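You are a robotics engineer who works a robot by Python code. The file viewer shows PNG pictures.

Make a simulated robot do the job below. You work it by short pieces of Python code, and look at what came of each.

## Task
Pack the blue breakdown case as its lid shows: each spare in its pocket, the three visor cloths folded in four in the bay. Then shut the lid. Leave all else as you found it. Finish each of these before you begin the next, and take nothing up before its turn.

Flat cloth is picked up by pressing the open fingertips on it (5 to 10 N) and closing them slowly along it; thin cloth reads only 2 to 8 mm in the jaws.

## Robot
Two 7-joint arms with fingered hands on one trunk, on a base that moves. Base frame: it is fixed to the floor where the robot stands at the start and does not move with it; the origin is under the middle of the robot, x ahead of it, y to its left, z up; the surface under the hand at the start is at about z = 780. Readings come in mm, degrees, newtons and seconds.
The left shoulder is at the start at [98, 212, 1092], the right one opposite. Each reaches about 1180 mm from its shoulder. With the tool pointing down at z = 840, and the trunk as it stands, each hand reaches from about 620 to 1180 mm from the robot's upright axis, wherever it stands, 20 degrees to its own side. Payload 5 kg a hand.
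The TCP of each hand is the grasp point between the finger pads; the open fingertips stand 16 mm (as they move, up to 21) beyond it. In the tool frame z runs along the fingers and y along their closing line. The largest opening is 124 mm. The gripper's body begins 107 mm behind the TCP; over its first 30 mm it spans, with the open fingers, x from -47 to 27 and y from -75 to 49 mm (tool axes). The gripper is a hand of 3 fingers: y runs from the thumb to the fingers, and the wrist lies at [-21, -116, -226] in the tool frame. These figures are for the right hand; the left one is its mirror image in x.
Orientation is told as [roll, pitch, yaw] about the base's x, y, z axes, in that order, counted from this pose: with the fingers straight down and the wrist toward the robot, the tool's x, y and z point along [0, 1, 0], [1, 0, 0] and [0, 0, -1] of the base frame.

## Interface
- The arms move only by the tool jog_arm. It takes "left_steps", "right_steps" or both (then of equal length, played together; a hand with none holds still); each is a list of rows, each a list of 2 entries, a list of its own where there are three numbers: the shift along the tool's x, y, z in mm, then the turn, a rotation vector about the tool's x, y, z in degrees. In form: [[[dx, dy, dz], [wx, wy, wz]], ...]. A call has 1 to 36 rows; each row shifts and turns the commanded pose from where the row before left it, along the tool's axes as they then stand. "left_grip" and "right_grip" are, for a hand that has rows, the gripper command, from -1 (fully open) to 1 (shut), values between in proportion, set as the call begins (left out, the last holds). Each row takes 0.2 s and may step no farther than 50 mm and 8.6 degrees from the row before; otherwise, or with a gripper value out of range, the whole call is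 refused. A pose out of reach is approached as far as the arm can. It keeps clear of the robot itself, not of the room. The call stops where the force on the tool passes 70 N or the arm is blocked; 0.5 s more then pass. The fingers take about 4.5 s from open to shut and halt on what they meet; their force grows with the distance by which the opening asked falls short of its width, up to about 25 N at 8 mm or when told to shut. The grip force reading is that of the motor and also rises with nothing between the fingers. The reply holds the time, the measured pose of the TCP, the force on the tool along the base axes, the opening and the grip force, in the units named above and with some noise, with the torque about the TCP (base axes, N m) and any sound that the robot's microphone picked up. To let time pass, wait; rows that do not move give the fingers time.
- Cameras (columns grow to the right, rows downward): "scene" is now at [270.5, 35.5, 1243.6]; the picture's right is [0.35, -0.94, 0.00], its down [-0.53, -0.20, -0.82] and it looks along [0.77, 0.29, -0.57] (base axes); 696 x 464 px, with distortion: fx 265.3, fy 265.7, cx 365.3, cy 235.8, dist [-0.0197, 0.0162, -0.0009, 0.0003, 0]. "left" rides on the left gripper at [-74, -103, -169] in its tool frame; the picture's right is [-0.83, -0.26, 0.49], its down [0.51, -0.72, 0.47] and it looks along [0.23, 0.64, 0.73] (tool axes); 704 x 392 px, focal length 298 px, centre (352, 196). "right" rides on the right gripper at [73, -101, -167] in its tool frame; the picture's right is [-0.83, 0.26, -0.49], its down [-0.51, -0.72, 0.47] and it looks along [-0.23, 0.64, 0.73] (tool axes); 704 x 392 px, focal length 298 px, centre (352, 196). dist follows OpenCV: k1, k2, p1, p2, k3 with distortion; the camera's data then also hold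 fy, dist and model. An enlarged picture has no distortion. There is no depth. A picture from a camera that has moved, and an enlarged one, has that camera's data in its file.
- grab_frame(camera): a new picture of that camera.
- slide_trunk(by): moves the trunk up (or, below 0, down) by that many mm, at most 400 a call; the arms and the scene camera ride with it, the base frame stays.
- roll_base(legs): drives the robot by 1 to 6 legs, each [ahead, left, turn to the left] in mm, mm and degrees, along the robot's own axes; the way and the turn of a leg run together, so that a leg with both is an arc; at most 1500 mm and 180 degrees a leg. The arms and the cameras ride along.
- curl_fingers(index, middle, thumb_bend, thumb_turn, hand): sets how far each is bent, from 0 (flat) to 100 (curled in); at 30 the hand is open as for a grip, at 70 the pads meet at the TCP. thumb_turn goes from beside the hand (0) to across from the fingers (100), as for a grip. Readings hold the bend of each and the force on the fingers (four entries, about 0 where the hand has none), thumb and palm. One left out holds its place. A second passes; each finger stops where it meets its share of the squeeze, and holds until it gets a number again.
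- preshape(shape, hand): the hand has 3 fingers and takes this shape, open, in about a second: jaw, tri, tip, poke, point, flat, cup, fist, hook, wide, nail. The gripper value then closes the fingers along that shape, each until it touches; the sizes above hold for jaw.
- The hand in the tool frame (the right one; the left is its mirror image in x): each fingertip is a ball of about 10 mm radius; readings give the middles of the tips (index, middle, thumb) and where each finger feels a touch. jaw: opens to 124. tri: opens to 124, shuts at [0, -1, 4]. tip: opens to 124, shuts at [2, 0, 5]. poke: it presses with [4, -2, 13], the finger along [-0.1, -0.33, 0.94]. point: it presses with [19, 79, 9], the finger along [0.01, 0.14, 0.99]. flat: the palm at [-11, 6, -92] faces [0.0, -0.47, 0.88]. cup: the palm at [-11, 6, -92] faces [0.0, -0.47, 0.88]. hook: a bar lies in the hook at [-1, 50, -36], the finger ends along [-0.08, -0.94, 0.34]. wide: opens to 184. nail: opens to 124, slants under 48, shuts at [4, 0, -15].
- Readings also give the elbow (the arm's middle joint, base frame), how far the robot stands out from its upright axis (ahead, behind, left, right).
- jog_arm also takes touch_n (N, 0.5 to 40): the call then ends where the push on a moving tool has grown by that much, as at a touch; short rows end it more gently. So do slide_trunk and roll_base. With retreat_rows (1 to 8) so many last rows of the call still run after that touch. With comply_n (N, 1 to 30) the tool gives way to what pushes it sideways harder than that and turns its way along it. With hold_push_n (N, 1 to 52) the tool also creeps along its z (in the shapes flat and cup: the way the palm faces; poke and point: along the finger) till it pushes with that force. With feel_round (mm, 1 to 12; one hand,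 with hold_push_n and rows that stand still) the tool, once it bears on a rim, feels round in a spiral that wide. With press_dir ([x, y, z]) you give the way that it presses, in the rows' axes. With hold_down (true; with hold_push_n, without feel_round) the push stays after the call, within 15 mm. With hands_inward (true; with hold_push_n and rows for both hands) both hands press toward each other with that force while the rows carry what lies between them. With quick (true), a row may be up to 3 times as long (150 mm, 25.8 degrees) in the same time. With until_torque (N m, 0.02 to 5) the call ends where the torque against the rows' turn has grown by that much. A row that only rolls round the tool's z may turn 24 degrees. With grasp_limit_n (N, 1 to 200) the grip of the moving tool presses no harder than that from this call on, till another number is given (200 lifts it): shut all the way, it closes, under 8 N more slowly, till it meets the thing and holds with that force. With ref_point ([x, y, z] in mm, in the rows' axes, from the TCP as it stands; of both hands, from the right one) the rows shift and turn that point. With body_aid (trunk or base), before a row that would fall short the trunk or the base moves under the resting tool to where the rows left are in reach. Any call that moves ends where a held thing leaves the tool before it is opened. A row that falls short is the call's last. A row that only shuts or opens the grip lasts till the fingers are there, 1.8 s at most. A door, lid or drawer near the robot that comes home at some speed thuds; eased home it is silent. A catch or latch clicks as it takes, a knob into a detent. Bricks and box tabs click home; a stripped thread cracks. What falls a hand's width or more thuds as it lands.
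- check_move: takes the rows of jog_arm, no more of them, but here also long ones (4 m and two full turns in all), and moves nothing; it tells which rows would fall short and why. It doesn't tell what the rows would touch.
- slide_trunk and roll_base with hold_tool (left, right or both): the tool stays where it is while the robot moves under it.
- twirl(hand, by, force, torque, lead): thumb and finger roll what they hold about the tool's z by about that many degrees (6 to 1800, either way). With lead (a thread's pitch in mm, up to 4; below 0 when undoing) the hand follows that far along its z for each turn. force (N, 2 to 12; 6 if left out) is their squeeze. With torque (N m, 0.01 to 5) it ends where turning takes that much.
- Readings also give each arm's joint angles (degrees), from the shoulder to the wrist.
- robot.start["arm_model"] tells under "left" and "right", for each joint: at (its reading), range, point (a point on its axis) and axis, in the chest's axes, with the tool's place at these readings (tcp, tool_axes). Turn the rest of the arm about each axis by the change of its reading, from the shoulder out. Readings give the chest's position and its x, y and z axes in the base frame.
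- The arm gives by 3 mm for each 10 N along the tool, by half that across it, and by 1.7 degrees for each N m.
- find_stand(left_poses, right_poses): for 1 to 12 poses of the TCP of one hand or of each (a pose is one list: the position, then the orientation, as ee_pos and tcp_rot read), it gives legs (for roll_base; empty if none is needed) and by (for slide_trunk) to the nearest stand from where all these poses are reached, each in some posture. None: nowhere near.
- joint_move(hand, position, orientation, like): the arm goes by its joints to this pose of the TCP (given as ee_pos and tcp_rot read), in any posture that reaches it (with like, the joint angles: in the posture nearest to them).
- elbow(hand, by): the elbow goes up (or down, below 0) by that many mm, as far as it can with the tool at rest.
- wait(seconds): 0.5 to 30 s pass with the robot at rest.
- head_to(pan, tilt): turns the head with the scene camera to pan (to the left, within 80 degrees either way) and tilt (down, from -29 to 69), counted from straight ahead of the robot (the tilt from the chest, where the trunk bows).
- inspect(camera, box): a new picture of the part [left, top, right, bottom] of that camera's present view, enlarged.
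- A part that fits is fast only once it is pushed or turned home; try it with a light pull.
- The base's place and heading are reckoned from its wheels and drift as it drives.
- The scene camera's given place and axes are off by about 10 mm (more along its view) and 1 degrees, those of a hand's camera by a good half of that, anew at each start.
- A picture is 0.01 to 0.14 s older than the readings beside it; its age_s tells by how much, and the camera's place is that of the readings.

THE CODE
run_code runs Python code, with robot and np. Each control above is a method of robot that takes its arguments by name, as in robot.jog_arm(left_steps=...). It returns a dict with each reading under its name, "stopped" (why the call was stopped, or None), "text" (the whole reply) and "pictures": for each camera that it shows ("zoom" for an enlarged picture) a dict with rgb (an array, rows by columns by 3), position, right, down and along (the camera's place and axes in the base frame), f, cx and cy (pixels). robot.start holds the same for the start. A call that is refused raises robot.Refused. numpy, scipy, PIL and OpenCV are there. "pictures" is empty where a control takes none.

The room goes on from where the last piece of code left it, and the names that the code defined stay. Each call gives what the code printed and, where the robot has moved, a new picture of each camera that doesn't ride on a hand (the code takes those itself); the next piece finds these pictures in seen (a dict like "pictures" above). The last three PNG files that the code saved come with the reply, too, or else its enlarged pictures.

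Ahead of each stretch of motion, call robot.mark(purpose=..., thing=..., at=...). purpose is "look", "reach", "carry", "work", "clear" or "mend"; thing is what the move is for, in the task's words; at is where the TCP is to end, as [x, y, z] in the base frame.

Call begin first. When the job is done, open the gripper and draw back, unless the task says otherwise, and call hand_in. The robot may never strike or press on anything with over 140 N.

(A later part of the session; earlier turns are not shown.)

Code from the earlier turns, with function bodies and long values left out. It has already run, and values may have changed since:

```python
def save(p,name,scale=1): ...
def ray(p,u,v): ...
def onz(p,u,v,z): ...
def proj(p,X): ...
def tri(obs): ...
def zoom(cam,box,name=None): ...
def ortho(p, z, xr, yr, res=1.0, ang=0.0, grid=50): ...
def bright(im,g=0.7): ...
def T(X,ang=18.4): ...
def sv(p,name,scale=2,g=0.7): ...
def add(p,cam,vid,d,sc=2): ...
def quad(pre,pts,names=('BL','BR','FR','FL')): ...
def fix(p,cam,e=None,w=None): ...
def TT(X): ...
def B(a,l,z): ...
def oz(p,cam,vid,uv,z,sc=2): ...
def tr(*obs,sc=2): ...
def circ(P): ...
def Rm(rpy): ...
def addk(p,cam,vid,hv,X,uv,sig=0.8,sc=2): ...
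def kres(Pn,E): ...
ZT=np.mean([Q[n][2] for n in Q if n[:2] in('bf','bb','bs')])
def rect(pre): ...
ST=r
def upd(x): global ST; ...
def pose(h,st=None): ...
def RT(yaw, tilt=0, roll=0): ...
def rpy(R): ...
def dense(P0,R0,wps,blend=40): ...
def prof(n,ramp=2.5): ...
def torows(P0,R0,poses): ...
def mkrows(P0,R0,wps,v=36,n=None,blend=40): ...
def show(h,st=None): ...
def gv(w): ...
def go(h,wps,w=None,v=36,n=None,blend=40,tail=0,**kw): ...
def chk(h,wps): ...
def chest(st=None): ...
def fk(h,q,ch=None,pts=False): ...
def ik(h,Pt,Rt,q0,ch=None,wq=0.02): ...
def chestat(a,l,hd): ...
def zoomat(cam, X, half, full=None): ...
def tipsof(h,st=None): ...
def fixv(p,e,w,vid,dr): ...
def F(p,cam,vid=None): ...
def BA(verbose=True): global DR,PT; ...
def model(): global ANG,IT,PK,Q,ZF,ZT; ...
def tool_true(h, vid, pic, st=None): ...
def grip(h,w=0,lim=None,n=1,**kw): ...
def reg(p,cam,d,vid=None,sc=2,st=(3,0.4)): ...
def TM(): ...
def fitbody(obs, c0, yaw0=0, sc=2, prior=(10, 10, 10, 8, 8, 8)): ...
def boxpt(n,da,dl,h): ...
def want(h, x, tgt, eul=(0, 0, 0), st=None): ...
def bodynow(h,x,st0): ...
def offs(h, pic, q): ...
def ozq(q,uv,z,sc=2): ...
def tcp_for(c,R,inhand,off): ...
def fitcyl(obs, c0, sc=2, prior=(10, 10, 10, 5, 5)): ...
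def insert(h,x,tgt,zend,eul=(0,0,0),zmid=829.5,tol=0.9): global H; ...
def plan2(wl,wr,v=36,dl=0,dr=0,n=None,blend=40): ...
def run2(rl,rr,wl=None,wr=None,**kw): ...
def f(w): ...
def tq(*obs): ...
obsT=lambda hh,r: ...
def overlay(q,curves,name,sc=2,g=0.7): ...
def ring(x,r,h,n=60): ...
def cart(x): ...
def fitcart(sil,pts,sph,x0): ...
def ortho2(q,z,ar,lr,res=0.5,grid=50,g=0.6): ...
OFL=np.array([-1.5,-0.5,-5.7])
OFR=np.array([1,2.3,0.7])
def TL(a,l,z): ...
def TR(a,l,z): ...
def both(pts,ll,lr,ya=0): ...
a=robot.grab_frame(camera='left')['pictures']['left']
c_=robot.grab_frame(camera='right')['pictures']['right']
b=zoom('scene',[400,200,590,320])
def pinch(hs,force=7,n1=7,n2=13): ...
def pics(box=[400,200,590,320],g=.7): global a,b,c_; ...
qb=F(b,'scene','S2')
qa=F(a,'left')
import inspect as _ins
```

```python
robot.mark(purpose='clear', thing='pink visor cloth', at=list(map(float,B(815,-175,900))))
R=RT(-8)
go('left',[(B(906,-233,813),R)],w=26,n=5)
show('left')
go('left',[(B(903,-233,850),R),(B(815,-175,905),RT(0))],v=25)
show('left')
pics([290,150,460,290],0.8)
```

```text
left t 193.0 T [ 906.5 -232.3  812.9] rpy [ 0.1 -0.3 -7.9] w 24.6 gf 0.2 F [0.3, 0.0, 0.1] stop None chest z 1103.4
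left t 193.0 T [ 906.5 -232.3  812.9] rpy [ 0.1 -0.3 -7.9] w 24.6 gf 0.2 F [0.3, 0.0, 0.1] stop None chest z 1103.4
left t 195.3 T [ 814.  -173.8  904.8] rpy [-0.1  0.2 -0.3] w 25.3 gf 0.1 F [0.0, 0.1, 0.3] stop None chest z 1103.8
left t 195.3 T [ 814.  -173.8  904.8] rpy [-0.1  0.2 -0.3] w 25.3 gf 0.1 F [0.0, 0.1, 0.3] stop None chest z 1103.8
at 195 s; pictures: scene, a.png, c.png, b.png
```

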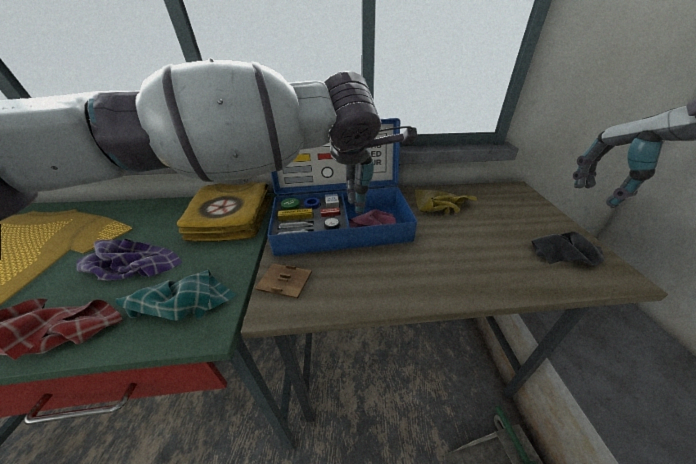

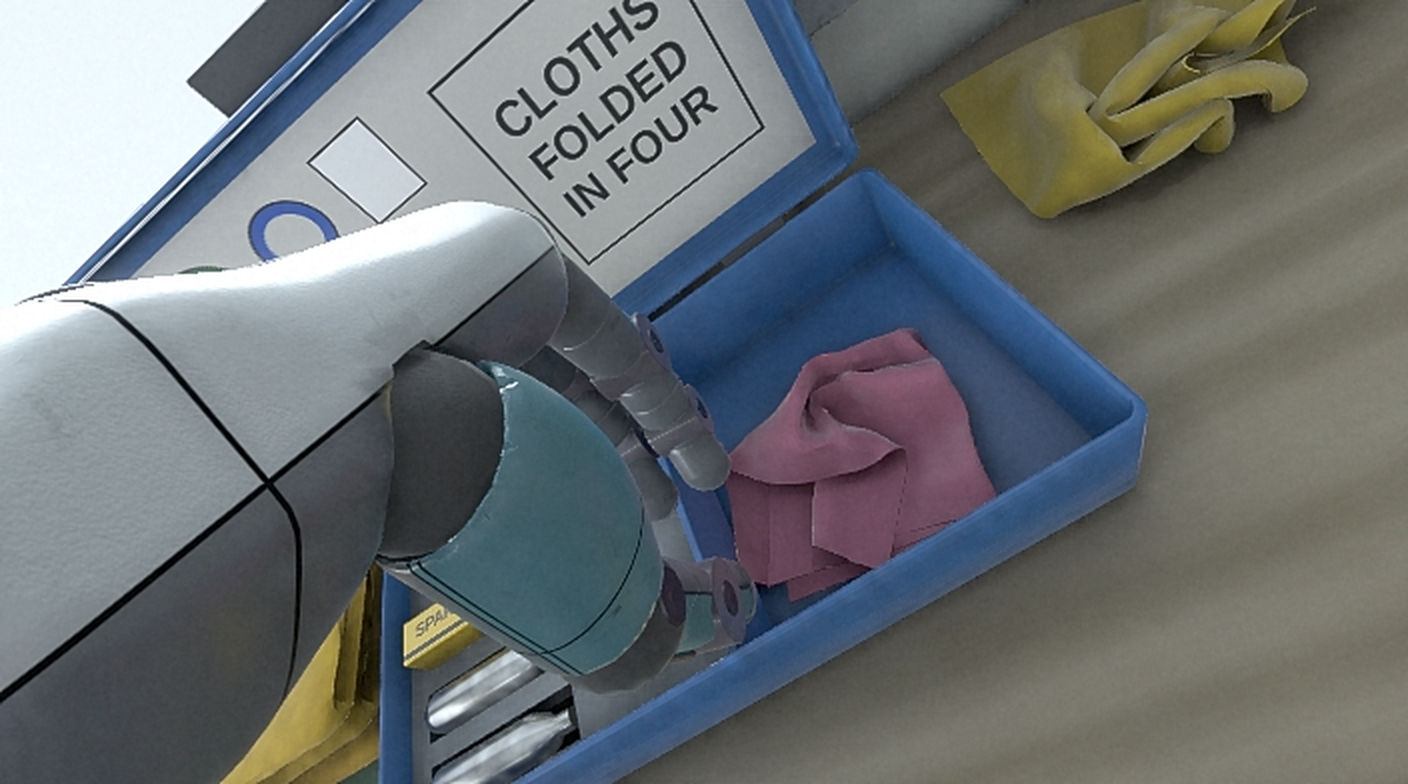

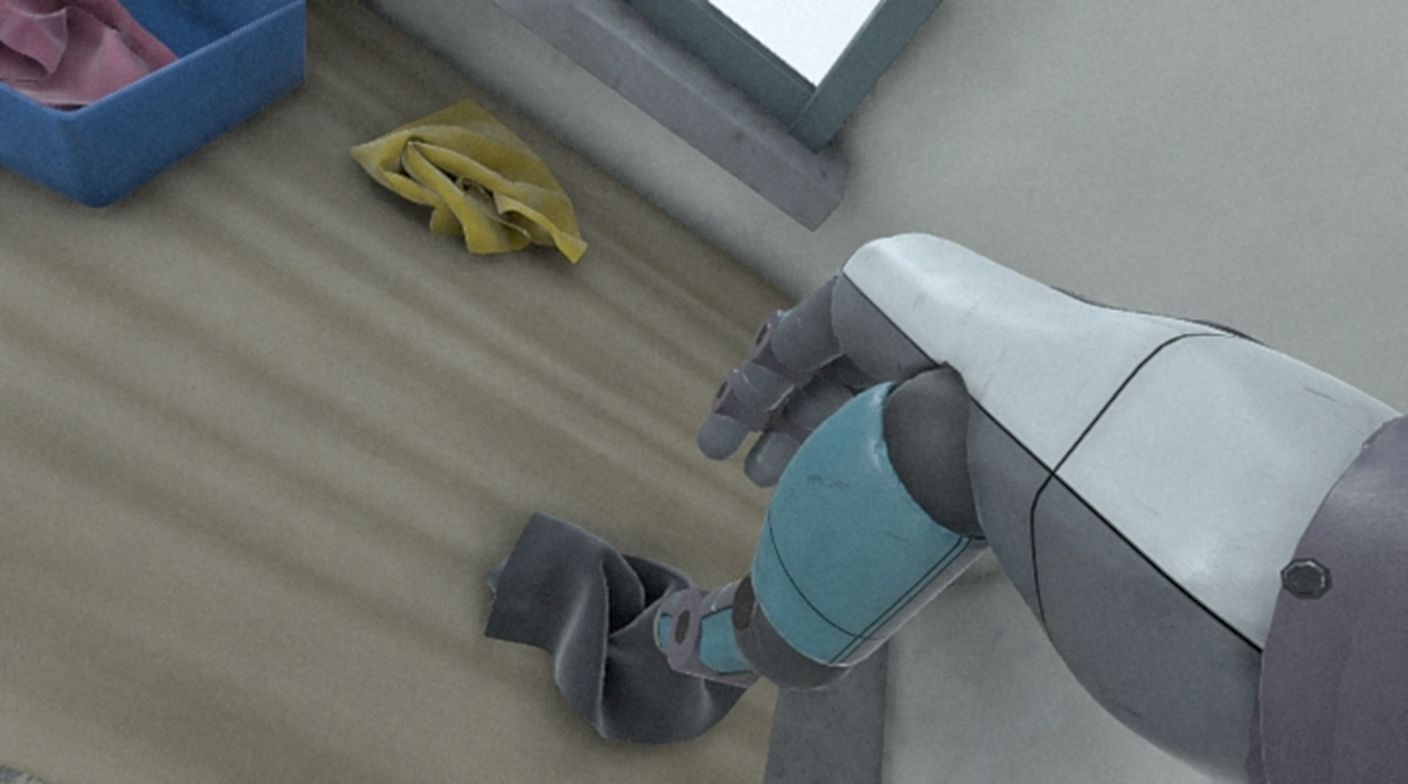

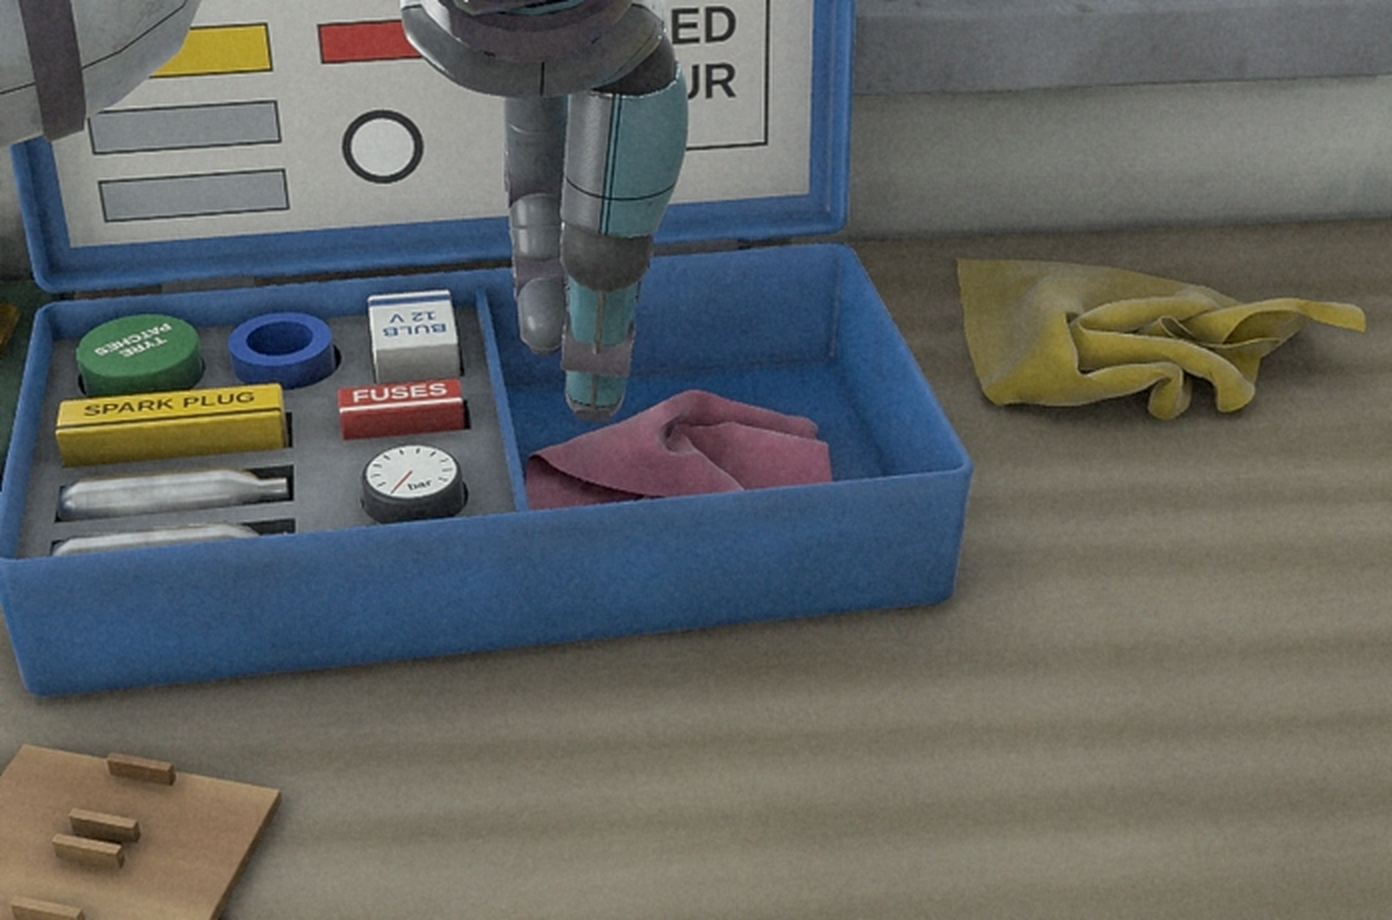

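```python
qa=F(a,'left'); qa['position']=np.array(qa['position'])+B(*OFL)
qb=F(b,'scene','S2')
qc=F(c_,'right'); qc['position']=np.array(qc['position'])+B(*OFR)
print(b['rgb'].shape)
for nm,uv in [('FR top',(968,468)),('BR top',(852,247)),('BL top',(38,306)),('FL top',(0,562))]:
    print(nm,'scene',np.round(ozq(qb,uv,843),1))
for nm,uv in [('FR top',(1145,408)),('BR top',(868,170))]:
    print(nm,'left',np.round(ozq(qa,uv,843),1))
for nm,uv in [('FR bot',(952,598)),('FL bot',(30,694))]:
    print(nm,'scene',np.round(ozq(qb,uv,ZT),1))
print('before'); 
for nm,uv in [('FR top',(965,500)),('BR top',(868,268))]:
    print(nm,'scene',np.round(ozq(qb,uv,843),1))
for nm,uv in [('FR bot',(945,635)),('FL bot',(8,697))]:
    print(nm,'scene',np.round(ozq(qb,uv,ZT),1))
im=ortho2(qa,790,(760,1000),(-330,-100),0.25)
print(type(im))
z=robot.inspect(camera='left',box=[340,140,540,320])['pictures']['zoom']
sv(z,'z.png',2,0.7)
```

```text
(460, 696, 3)
FR top scene [ 798.2 -316.2  843. ]
BR top scene [ 978.7 -307.4  843. ]
BL top scene [960.4  60.7 843. ]
FL top scene [775.3  44.  843. ]
FR top left [ 797.7 -320.5  843. ]
BR top left [ 979.5 -307.8  843. ]
FR bot scene [ 797.3 -317.2  778.9]
FL bot scene [775.7  46.9 778.9]
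before
FR top scene [ 777.8 -309.8  843. ]
BR top scene [ 958.1 -310.6  843. ]
FR bot scene [ 774.8 -308.7  778.9]
FL bot scene [774.8  54.9 778.9]
<class 'numpy.ndarray'>
at 195 s; pictures: z.png
```

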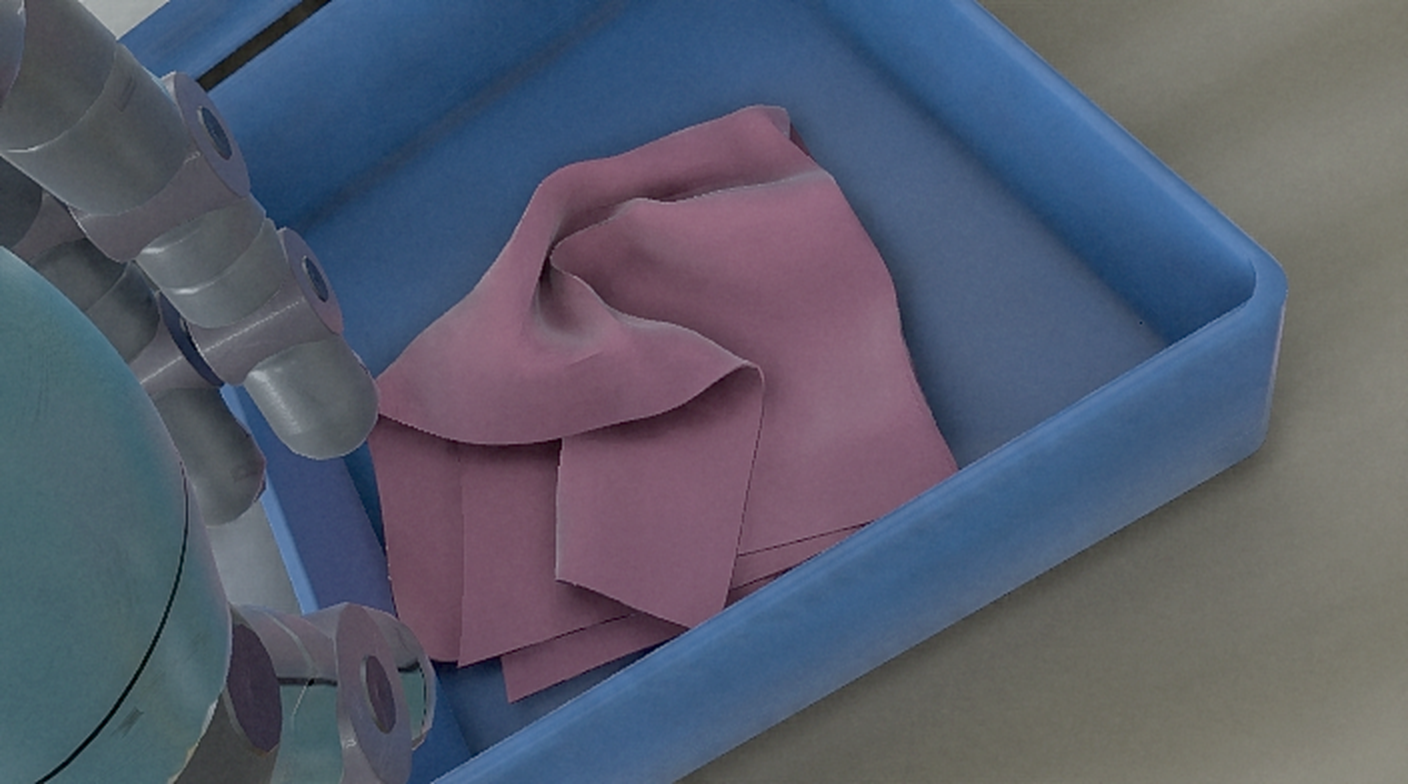

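```python
from PIL import Image
qz=F(z,'left'); qz['position']=np.array(qz['position'])+B(*OFL)
im=ortho2(qz,790,(770,990),(-320,-110),0.22,grid=20)
Image.fromarray(im).save('o.png')
zc=robot.inspect(camera='right',box=[0,0,140,80])['pictures']['zoom']; sv(zc,'zc.png',2,0.7)
zs=robot.inspect(camera='scene',box=[335,195,415,245])['pictures']['zoom']; sv(zs,'zs.png',2,0.7)
# finger envelope from hand camera
P,Rm=pose('left')
pa=a
def ray(p,uv,sc=2):
    d=np.array(p['along'])+np.array(p['right'])*(uv[0]/sc-p['cx'])/p['f']+np.array(p['down'])*(uv[1]/sc-p['cy'])/p['f']
    return np.array(p['position']),d
for nm,uv in [('tip c',(703,465)),('dip',(700,405)),('pip',(655,335)),('pip out',(655,315)),('mcp',(570,265)),('back',(545,222)),('back2',(490,203)),('th tip',(735,600))]:
    o,d=ray(pa,uv); o=Rm.T@(o-P); d=Rm.T@d
    print(nm,[np.round(o+d*(x-o[0])/d[0],0).tolist() for x in (-20,-9,0)])
print(tipsof('left'))
```

```text
tip c [[-20.0, -2.0, -27.0], [-9.0, 19.0, 3.0], [0.0, 36.0, 27.0]]
dip [[-20.0, 33.0, -10.0], [-9.0, 61.0, 22.0], [0.0, 83.0, 49.0]]
pip [[-20.0, 53.0, -32.0], [-9.0, 85.0, -3.0], [0.0, 112.0, 20.0]]
pip out [[-20.0, 70.0, -25.0], [-9.0, 106.0, 4.0], [0.0, 135.0, 29.0]]
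mcp [[-20.0, 45.0, -79.0], [-9.0, 75.0, -61.0], [0.0, 100.0, -45.0]]
back [[-20.0, 57.0, -88.0], [-9.0, 90.0, -71.0], [0.0, 116.0, -58.0]]
back2 [[-20.0, 38.0, -110.0], [-9.0, 67.0, -98.0], [0.0, 90.0, -88.0]]
th tip [[-20.0, -47.0, -35.0], [-9.0, -36.0, -7.0], [0.0, -26.0, 16.0]]
Traceback (most recent call last):
  File "code82", line 16, in <module>
    print(tipsof('left'))
          ~~~~~~^^^^^^^^
  File "code20", line 3, in tipsof
    st=st or ST;p,R=pose(h,st);return p+np.array(st[h+'_fingertips'])@R.T
                    ~~~~^^^^^^
  File "code13", line 26, in pose
    st=st or ST;return np.array(st[h+'_ee_pos'],float),Rm(st[h+'_tcp_rot'])
                                                       ~~^^^^^^^^^^^^^^^^^^
TypeError: 'numpy.ndarray' object is not callable
at 195 s; pictures: o.png, zc.png, zs.png
```

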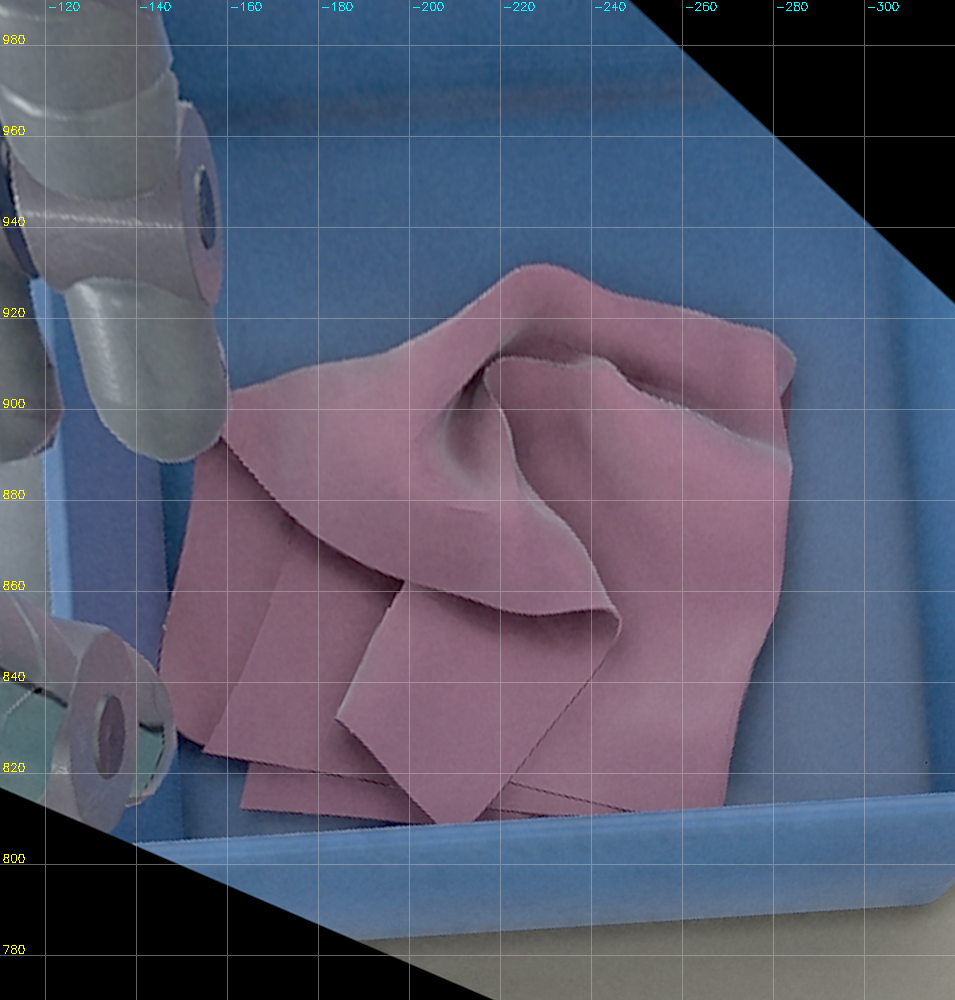

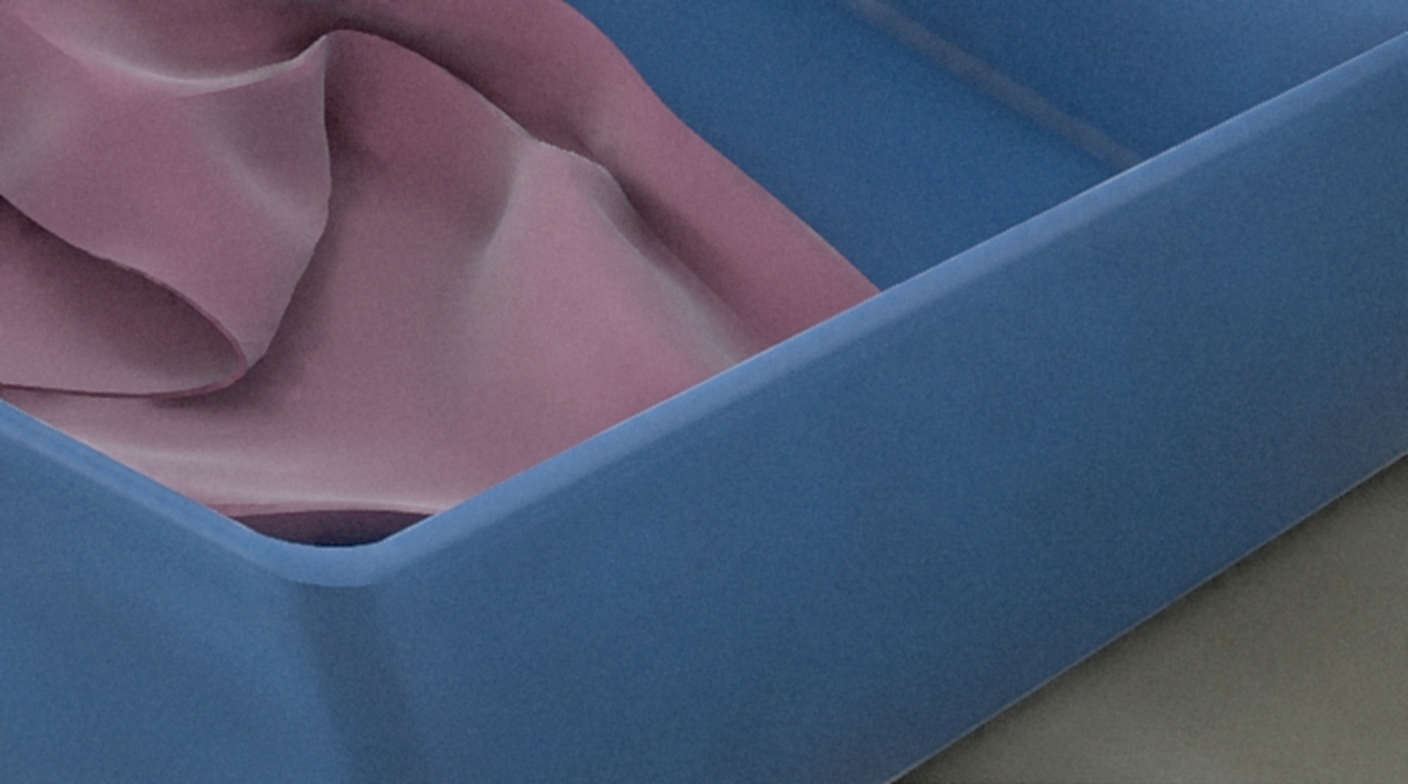

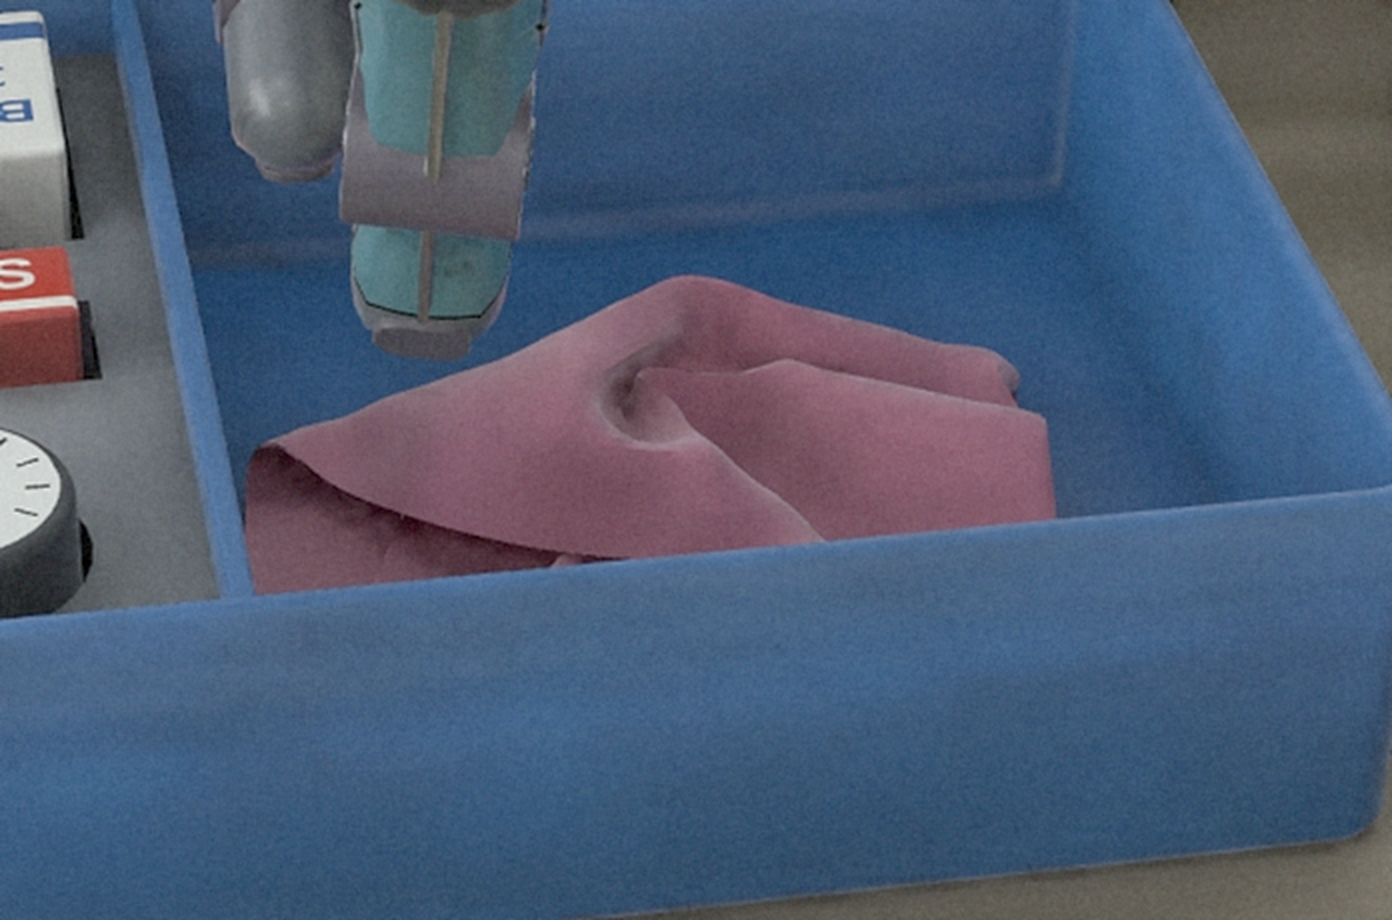

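```python
from scipy.spatial.transform import Rotation as _Rot
_saved=Rm.copy()
_R0=np.array([[0,1,0],[1,0,0],[0,0,-1]],float).T
def Rm(rpy): return _Rot.from_euler('xyz',rpy,degrees=True).as_matrix()@_R0
print(np.abs(pose('left')[1]-_saved).max())
import types
G=globals()
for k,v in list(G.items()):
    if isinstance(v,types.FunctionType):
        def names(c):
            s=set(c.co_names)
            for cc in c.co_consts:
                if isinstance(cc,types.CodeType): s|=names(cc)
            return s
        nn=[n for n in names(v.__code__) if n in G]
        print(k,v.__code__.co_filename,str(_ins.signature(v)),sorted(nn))
```

```text
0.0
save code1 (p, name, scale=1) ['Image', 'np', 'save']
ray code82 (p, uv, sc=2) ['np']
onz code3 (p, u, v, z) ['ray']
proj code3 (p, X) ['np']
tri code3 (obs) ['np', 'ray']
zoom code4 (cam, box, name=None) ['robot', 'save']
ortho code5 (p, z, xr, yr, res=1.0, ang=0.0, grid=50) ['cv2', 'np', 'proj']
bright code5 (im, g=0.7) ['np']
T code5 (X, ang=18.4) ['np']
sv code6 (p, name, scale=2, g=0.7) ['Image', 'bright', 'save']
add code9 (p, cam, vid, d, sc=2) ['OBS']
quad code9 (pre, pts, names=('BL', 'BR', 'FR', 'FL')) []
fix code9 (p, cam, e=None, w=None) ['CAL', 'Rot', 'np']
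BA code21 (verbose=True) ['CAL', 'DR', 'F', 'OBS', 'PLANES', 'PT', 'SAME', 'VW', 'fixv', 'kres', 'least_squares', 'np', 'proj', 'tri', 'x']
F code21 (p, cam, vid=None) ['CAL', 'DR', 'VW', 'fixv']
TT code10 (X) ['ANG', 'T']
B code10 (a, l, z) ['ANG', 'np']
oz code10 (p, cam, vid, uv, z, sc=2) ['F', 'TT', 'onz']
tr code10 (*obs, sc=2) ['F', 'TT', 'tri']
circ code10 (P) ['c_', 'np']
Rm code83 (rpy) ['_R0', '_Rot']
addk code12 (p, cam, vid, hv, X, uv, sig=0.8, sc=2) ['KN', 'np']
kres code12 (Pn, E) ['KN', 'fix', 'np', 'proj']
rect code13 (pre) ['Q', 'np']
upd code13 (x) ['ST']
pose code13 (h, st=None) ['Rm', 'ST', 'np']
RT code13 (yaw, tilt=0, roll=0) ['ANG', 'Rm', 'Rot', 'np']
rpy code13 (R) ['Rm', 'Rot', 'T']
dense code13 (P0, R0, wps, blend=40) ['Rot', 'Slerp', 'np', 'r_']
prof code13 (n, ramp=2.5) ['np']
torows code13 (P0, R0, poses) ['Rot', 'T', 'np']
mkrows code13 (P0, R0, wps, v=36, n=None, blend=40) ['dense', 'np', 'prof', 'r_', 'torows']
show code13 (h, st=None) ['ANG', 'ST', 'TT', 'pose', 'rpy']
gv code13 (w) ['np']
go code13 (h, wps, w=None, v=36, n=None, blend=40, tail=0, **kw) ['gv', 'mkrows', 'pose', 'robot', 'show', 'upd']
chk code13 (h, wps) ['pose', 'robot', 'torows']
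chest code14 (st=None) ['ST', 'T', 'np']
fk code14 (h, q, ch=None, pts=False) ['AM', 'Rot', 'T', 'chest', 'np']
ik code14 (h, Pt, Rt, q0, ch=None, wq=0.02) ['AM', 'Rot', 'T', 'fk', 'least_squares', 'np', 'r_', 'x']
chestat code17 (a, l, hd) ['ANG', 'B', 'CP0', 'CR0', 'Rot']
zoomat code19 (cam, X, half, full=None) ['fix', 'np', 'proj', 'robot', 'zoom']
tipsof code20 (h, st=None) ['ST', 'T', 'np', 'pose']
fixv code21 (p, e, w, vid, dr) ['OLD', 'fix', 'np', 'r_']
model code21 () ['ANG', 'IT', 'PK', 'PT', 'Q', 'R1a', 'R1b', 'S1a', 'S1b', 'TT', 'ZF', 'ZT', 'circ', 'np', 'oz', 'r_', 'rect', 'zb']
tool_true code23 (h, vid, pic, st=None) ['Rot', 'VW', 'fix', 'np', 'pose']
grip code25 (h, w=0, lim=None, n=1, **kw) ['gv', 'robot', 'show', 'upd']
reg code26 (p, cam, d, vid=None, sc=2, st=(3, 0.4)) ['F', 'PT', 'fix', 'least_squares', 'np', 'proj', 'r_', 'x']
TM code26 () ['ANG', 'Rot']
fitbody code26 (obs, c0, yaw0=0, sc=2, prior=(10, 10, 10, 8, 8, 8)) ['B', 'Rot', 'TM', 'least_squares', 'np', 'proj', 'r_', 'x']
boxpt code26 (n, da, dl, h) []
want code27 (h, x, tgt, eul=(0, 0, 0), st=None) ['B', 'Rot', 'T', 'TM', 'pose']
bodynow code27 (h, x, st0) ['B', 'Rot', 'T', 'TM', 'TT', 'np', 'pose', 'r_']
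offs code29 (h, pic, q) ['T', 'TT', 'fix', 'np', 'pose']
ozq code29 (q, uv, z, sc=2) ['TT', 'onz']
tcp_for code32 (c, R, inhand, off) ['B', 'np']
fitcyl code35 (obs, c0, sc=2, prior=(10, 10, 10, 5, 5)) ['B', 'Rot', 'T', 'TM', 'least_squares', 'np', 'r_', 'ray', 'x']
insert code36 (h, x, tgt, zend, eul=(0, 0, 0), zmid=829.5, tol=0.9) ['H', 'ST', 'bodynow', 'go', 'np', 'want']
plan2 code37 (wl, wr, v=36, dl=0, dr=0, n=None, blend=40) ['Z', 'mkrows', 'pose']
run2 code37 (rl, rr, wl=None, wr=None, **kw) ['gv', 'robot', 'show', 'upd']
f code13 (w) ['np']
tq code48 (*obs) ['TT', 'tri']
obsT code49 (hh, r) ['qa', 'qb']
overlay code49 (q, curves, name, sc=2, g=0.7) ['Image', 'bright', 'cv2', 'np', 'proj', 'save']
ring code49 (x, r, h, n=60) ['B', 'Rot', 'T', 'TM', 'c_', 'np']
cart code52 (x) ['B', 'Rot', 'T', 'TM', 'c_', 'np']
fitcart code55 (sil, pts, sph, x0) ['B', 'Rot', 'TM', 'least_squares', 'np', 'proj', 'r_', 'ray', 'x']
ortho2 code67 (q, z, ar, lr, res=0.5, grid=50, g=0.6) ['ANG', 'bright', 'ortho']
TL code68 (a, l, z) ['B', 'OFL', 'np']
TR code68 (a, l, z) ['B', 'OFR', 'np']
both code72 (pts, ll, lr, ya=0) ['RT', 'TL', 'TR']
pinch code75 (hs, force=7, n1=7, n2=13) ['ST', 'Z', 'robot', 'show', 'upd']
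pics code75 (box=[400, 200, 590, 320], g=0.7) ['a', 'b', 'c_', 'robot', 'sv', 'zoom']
at 195 s; pictures: none, as the robot has not moved
```

```python
import dis
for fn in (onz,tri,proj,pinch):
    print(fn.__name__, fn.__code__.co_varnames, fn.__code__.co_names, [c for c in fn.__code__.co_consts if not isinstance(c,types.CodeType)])
def brief(fn):
    print(' '.join(f"{i.opname.replace('LOAD_','L').replace('STORE_','S')}:{i.argrepr}" for i in dis.get_instructions(fn)))
brief(onz); brief(tri); brief(pinch)
print(a.keys(), b.keys(), seen['scene'].keys())
```

```text
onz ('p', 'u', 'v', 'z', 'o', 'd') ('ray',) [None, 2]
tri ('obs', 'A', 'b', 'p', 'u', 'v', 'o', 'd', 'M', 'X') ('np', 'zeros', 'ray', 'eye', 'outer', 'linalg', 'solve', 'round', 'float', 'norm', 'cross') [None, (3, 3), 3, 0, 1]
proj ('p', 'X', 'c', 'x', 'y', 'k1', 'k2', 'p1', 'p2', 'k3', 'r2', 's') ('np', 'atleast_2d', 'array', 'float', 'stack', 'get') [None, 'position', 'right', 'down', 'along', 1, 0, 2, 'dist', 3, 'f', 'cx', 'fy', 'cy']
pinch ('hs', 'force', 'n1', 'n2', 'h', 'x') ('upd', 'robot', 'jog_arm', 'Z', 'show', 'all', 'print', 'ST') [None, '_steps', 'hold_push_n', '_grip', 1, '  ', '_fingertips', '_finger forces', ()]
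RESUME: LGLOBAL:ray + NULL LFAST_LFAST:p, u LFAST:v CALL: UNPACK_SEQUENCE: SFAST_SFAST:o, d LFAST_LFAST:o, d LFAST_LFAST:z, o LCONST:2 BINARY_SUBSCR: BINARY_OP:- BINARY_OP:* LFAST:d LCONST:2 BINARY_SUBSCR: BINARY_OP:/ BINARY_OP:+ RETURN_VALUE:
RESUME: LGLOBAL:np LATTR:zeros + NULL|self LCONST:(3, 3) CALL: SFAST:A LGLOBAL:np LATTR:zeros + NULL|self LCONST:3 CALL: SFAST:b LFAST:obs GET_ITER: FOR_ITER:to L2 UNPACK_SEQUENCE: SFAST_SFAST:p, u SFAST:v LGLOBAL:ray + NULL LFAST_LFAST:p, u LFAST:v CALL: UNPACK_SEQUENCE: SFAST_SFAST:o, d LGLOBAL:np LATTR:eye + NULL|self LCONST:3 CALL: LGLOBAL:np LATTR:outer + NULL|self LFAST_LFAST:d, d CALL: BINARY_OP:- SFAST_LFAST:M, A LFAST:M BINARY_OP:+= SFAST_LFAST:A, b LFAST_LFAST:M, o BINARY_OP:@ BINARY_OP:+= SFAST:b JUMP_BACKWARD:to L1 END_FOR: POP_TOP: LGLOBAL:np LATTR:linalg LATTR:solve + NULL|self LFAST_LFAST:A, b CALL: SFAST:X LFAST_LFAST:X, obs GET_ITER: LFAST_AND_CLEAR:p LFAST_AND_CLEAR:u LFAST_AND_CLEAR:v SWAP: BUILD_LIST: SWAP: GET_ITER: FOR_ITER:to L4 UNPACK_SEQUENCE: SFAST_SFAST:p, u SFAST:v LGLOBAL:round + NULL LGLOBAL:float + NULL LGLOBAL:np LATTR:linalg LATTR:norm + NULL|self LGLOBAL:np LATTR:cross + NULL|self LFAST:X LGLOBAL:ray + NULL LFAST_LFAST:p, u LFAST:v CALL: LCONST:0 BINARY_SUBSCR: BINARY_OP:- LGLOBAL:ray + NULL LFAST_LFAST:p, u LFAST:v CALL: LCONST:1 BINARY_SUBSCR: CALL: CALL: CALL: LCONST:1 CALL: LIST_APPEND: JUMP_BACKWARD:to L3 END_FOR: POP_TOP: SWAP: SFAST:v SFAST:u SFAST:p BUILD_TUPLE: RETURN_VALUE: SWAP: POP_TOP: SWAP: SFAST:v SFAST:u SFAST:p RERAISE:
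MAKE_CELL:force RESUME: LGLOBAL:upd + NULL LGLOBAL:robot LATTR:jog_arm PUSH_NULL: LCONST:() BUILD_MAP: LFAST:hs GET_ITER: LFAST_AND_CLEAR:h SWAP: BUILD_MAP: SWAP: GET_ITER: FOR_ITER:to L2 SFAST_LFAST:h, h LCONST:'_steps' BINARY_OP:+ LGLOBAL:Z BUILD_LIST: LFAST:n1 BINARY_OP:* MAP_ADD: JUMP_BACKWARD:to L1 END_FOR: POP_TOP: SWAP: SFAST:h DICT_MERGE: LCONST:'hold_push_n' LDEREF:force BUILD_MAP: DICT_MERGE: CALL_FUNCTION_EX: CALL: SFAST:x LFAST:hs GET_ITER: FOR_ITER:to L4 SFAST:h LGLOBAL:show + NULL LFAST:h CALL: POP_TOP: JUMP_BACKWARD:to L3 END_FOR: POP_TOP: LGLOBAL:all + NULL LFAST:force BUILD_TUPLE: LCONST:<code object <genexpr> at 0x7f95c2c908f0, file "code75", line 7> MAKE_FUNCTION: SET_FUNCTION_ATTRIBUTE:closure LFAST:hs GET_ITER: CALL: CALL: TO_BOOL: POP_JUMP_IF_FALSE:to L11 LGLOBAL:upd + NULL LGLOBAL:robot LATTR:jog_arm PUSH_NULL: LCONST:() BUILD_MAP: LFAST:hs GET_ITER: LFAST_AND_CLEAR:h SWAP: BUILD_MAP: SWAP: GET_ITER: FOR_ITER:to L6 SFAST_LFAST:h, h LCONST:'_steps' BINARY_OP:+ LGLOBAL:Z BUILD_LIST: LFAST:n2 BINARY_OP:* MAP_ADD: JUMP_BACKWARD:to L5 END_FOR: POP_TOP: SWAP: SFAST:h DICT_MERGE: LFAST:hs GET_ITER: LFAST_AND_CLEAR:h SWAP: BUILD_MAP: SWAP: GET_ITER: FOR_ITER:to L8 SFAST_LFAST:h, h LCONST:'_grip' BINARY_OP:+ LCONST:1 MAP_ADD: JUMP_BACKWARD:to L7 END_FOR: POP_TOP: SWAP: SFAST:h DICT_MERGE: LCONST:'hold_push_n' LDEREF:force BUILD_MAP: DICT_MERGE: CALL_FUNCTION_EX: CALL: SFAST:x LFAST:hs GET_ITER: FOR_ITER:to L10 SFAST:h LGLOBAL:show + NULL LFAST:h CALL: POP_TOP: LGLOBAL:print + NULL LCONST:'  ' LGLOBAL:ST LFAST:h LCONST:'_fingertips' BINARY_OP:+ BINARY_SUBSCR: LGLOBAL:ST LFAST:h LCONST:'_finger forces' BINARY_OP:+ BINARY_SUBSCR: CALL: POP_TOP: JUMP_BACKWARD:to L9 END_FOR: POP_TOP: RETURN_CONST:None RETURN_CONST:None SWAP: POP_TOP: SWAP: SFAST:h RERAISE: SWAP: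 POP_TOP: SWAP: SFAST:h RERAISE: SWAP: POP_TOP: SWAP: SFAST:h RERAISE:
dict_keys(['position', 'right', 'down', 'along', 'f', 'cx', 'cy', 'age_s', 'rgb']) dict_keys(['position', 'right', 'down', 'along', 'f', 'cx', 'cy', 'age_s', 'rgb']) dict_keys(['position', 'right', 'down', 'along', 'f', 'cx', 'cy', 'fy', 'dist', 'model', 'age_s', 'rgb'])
at 195 s; pictures: none, as the robot has not moved
```

```python
def ray(p,u,v):
    x=(u-p['cx'])/p['f']; y=(v-p['cy'])/p.get('fy',p['f'])
    if p.get('dist') is not None:
        k1,k2,p1,p2,k3=p['dist']; x0,y0=x,y
        for _ in range(20):
            r2=x*x+y*y; s=1+k1*r2+k2*r2**2+k3*r2**3
            x,y=(x0-2*p1*x*y-p2*(r2+2*x*x))/s,(y0-p1*(r2+2*y*y)-2*p2*x*y)/s
    d=np.array(p['along'],float)+x*np.array(p['right'],float)+y*np.array(p['down'],float)
    return np.array(p['position'],float),d/np.linalg.norm(d)
print(np.round(ozq(qb,(968,468),843),1),'expect 798.2 -316.2')
def QL(p):
    q=F(p,'left'); q['position']=np.array(q['position'])+B(*OFL); return q
def QR(p):
    q=F(p,'right'); q['position']=np.array(q['position'])+B(*OFR); return q
def QS(p): return F(p,'scene','S2')
qzc=QR(zc); qzs=QS(zs)
print('apex',tq((qz,(757,368)),(qzc,(245,368))))
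print('pleat top',tq((qz,(552,255)),(qzc,(330,33))), tq((qz,(552,255)),(qzs,(640,372))))
print('pleat2',tq((qz,(640,198)),(qzc,(540,140))), tq((qz,(640,198)),(qzs,(785,360))))
print('ridge top',tq((qz,(560,168)),(qzs,(688,278))))
print('left end',tq((qz,(372,405)),(qzs,(258,448))))
print('closed',tq((qz,(785,112)),(qzs,(1005,358))))
print('rt pleat',tq((qz,(833,178)),(qzs,(1045,418))))
print('flap kink',tq((qz,(615,312)),(qzs,(692,435))),tq((qz,(615,312)),(qzc,(328,215))))
```

```text
[ 798.2 -316.2  843. ] expect 798.2 -316.2
apex (array([ 849. , -245.9,  797. ]), [1.1, 1.1])
pleat top (array([ 893.4, -219.2,  808.3]), [2.4, 2.4]) (array([ 904.4, -217.2,  797.8]), [1.4, 1.4])
pleat2 (array([ 893.6, -243.9,  810.5]), [1.8, 1.8]) (array([ 905.6, -242.4,  797.7]), [1.8, 1.8])
ridge top (array([ 923. , -228.8,  803.3]), [2.7, 2.7])
left end (array([ 901.2, -153.9,  787.4]), [3.1, 3.1])
closed (array([ 907.5, -281.4,  794.6]), [2.7, 2.7])
rt pleat (array([ 880.4, -281.3,  801. ]), [1.3, 1.3])
flap kink (array([ 878.7, -223.4,  801.9]), [2.2, 2.2]) (array([ 882.1, -224.3,  790.7]), [2.1, 2.1])
at 195 s; pictures: none, as the robot has not moved
```

```python
import cv2
zh=robot.inspect(camera='scene',box=[560,100,696,220])['pictures']['zoom']; sv(zh,'zh.png',2,0.7)
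def toolview(q,h,xpl,yr=(-130,110),zr=(-170,30),res=0.25,off=(0,0,0),name='tv.png'):
    P_,R_=pose(h); P_=P_+B(*off)
    ys=np.arange(yr[0],yr[1],res); zs_=np.arange(zr[0],zr[1],res)
    YY,ZZ=np.meshgrid(ys,zs_)
    X=P_+np.stack([np.full(YY.size,xpl),YY.ravel(),ZZ.ravel()],1)@R_.T
    uv=np.array(proj(q,X)).reshape(-1,2)
    im_=cv2.remap(bright(q['rgb'],0.6),uv[:,0].reshape(YY.shape).astype('f4'),uv[:,1].reshape(YY.shape).astype('f4'),cv2.INTER_CUBIC)
    im_=np.ascontiguousarray(im_)
    for y_ in range(yr[0]+10,yr[1],20):
        u=int((y_-yr[0])/res); cv2.line(im_,(u,0),(u,im_.shape[0]),(255,255,0),1); cv2.putText(im_,str(y_),(u+2,12),0,0.4,(255,255,0))
    for z_ in range(zr[0]+10,zr[1],20):
        v=int((z_-zr[0])/res); cv2.line(im_,(0,v),(im_.shape[1],v),(0,255,255),1); cv2.putText(im_,str(z_),(2,v-2),0,0.4,(0,255,255))
    Image.fromarray(im_).save(name)
toolview(QS(zh),'right',0,off=OFR)
toolview(a,'left',-10,name='tv2.png')
print(ST['left_fingertips'],ST['right_fingertips'])
```

```text
[[-8.8, 23.8, 5.5], [14.2, 22.1, 5.6], [-1.1, -23.7, 4.0]] [[8.2, 36.7, 5.2], [-15.2, 37.0, 4.7], [-0.4, -38.5, 3.4]]
at 195 s; pictures: zh.png, tv.png, tv2.png
```

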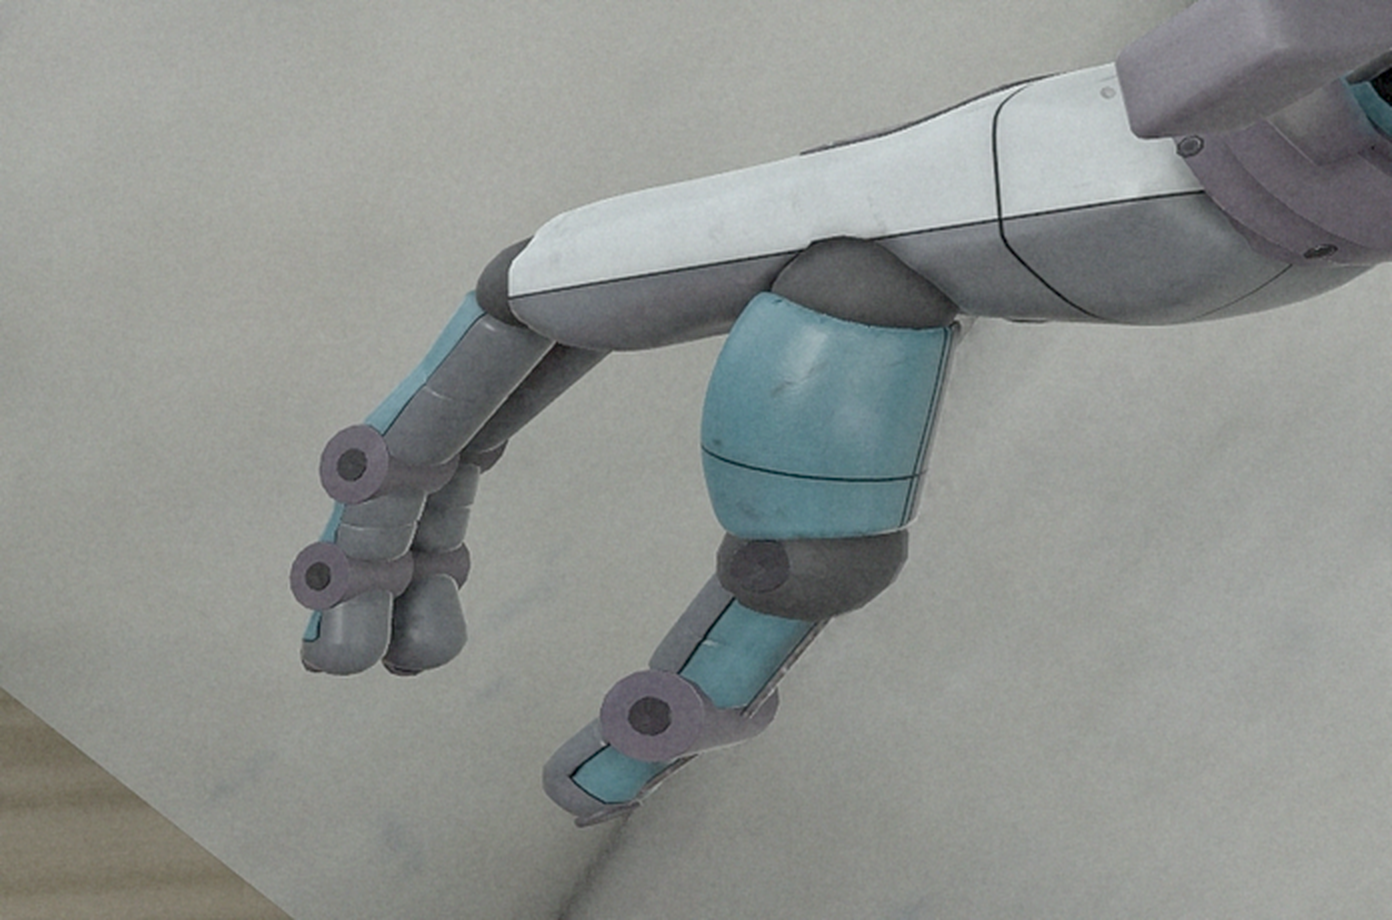

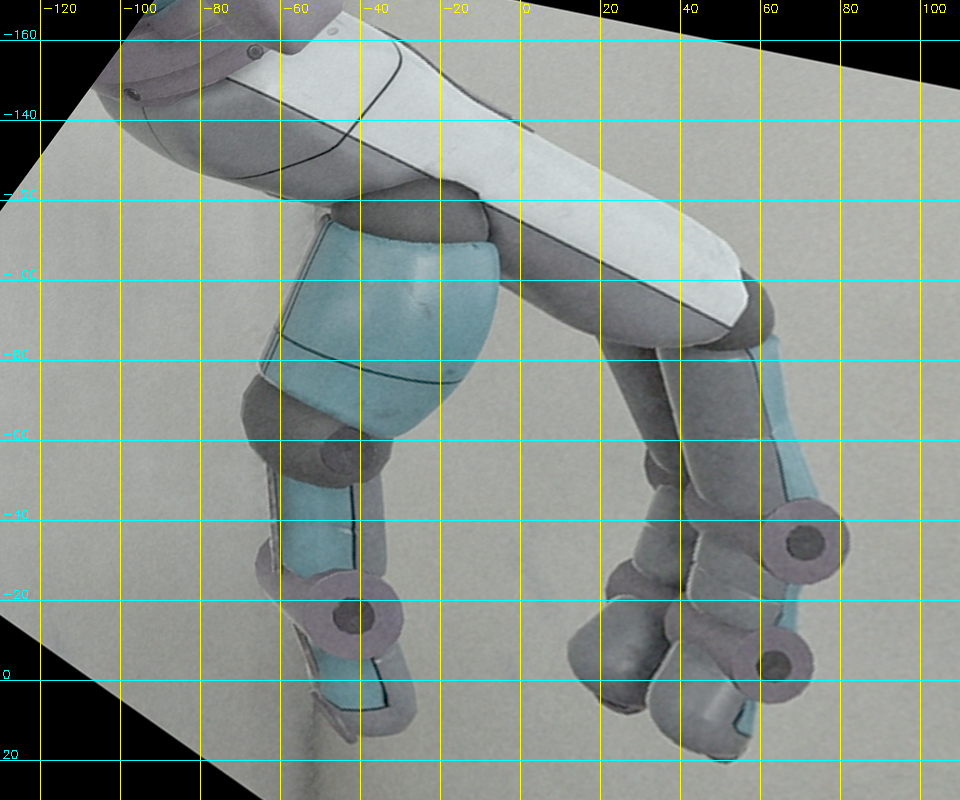

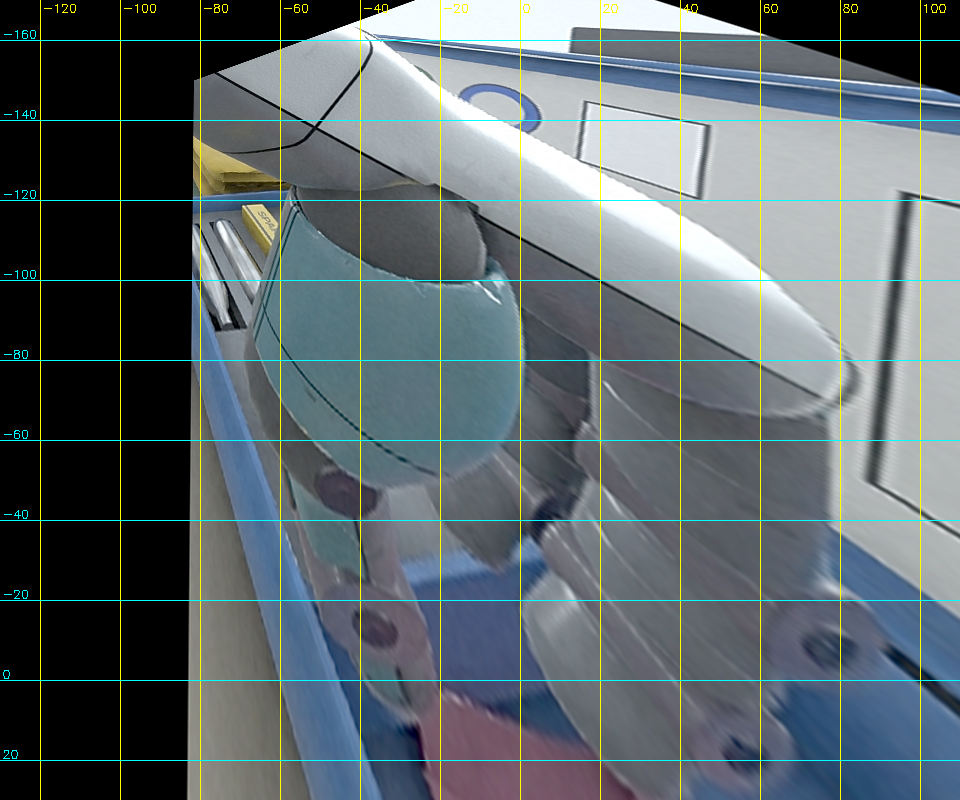

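```python
robot.mark(purpose='mend', thing='pink visor cloth: turned-over flap', at=list(map(float,TL(856,-229,807))))
go('left',[(TL(856,-229,852),RT(-65))],w=28,v=30)
a0=a; qz0=qz
pics([335,185,425,245],0.75)
```

```text
left t 198.6 T [ 858.2 -229.5  857.9] rpy [  0.1  -0.1 -65.1] w 27.2 gf 0.0 F [0.4, 0.0, -0.3] stop None chest z 1104.3
at 199 s; pictures: scene, a.png, c.png, b.png
```

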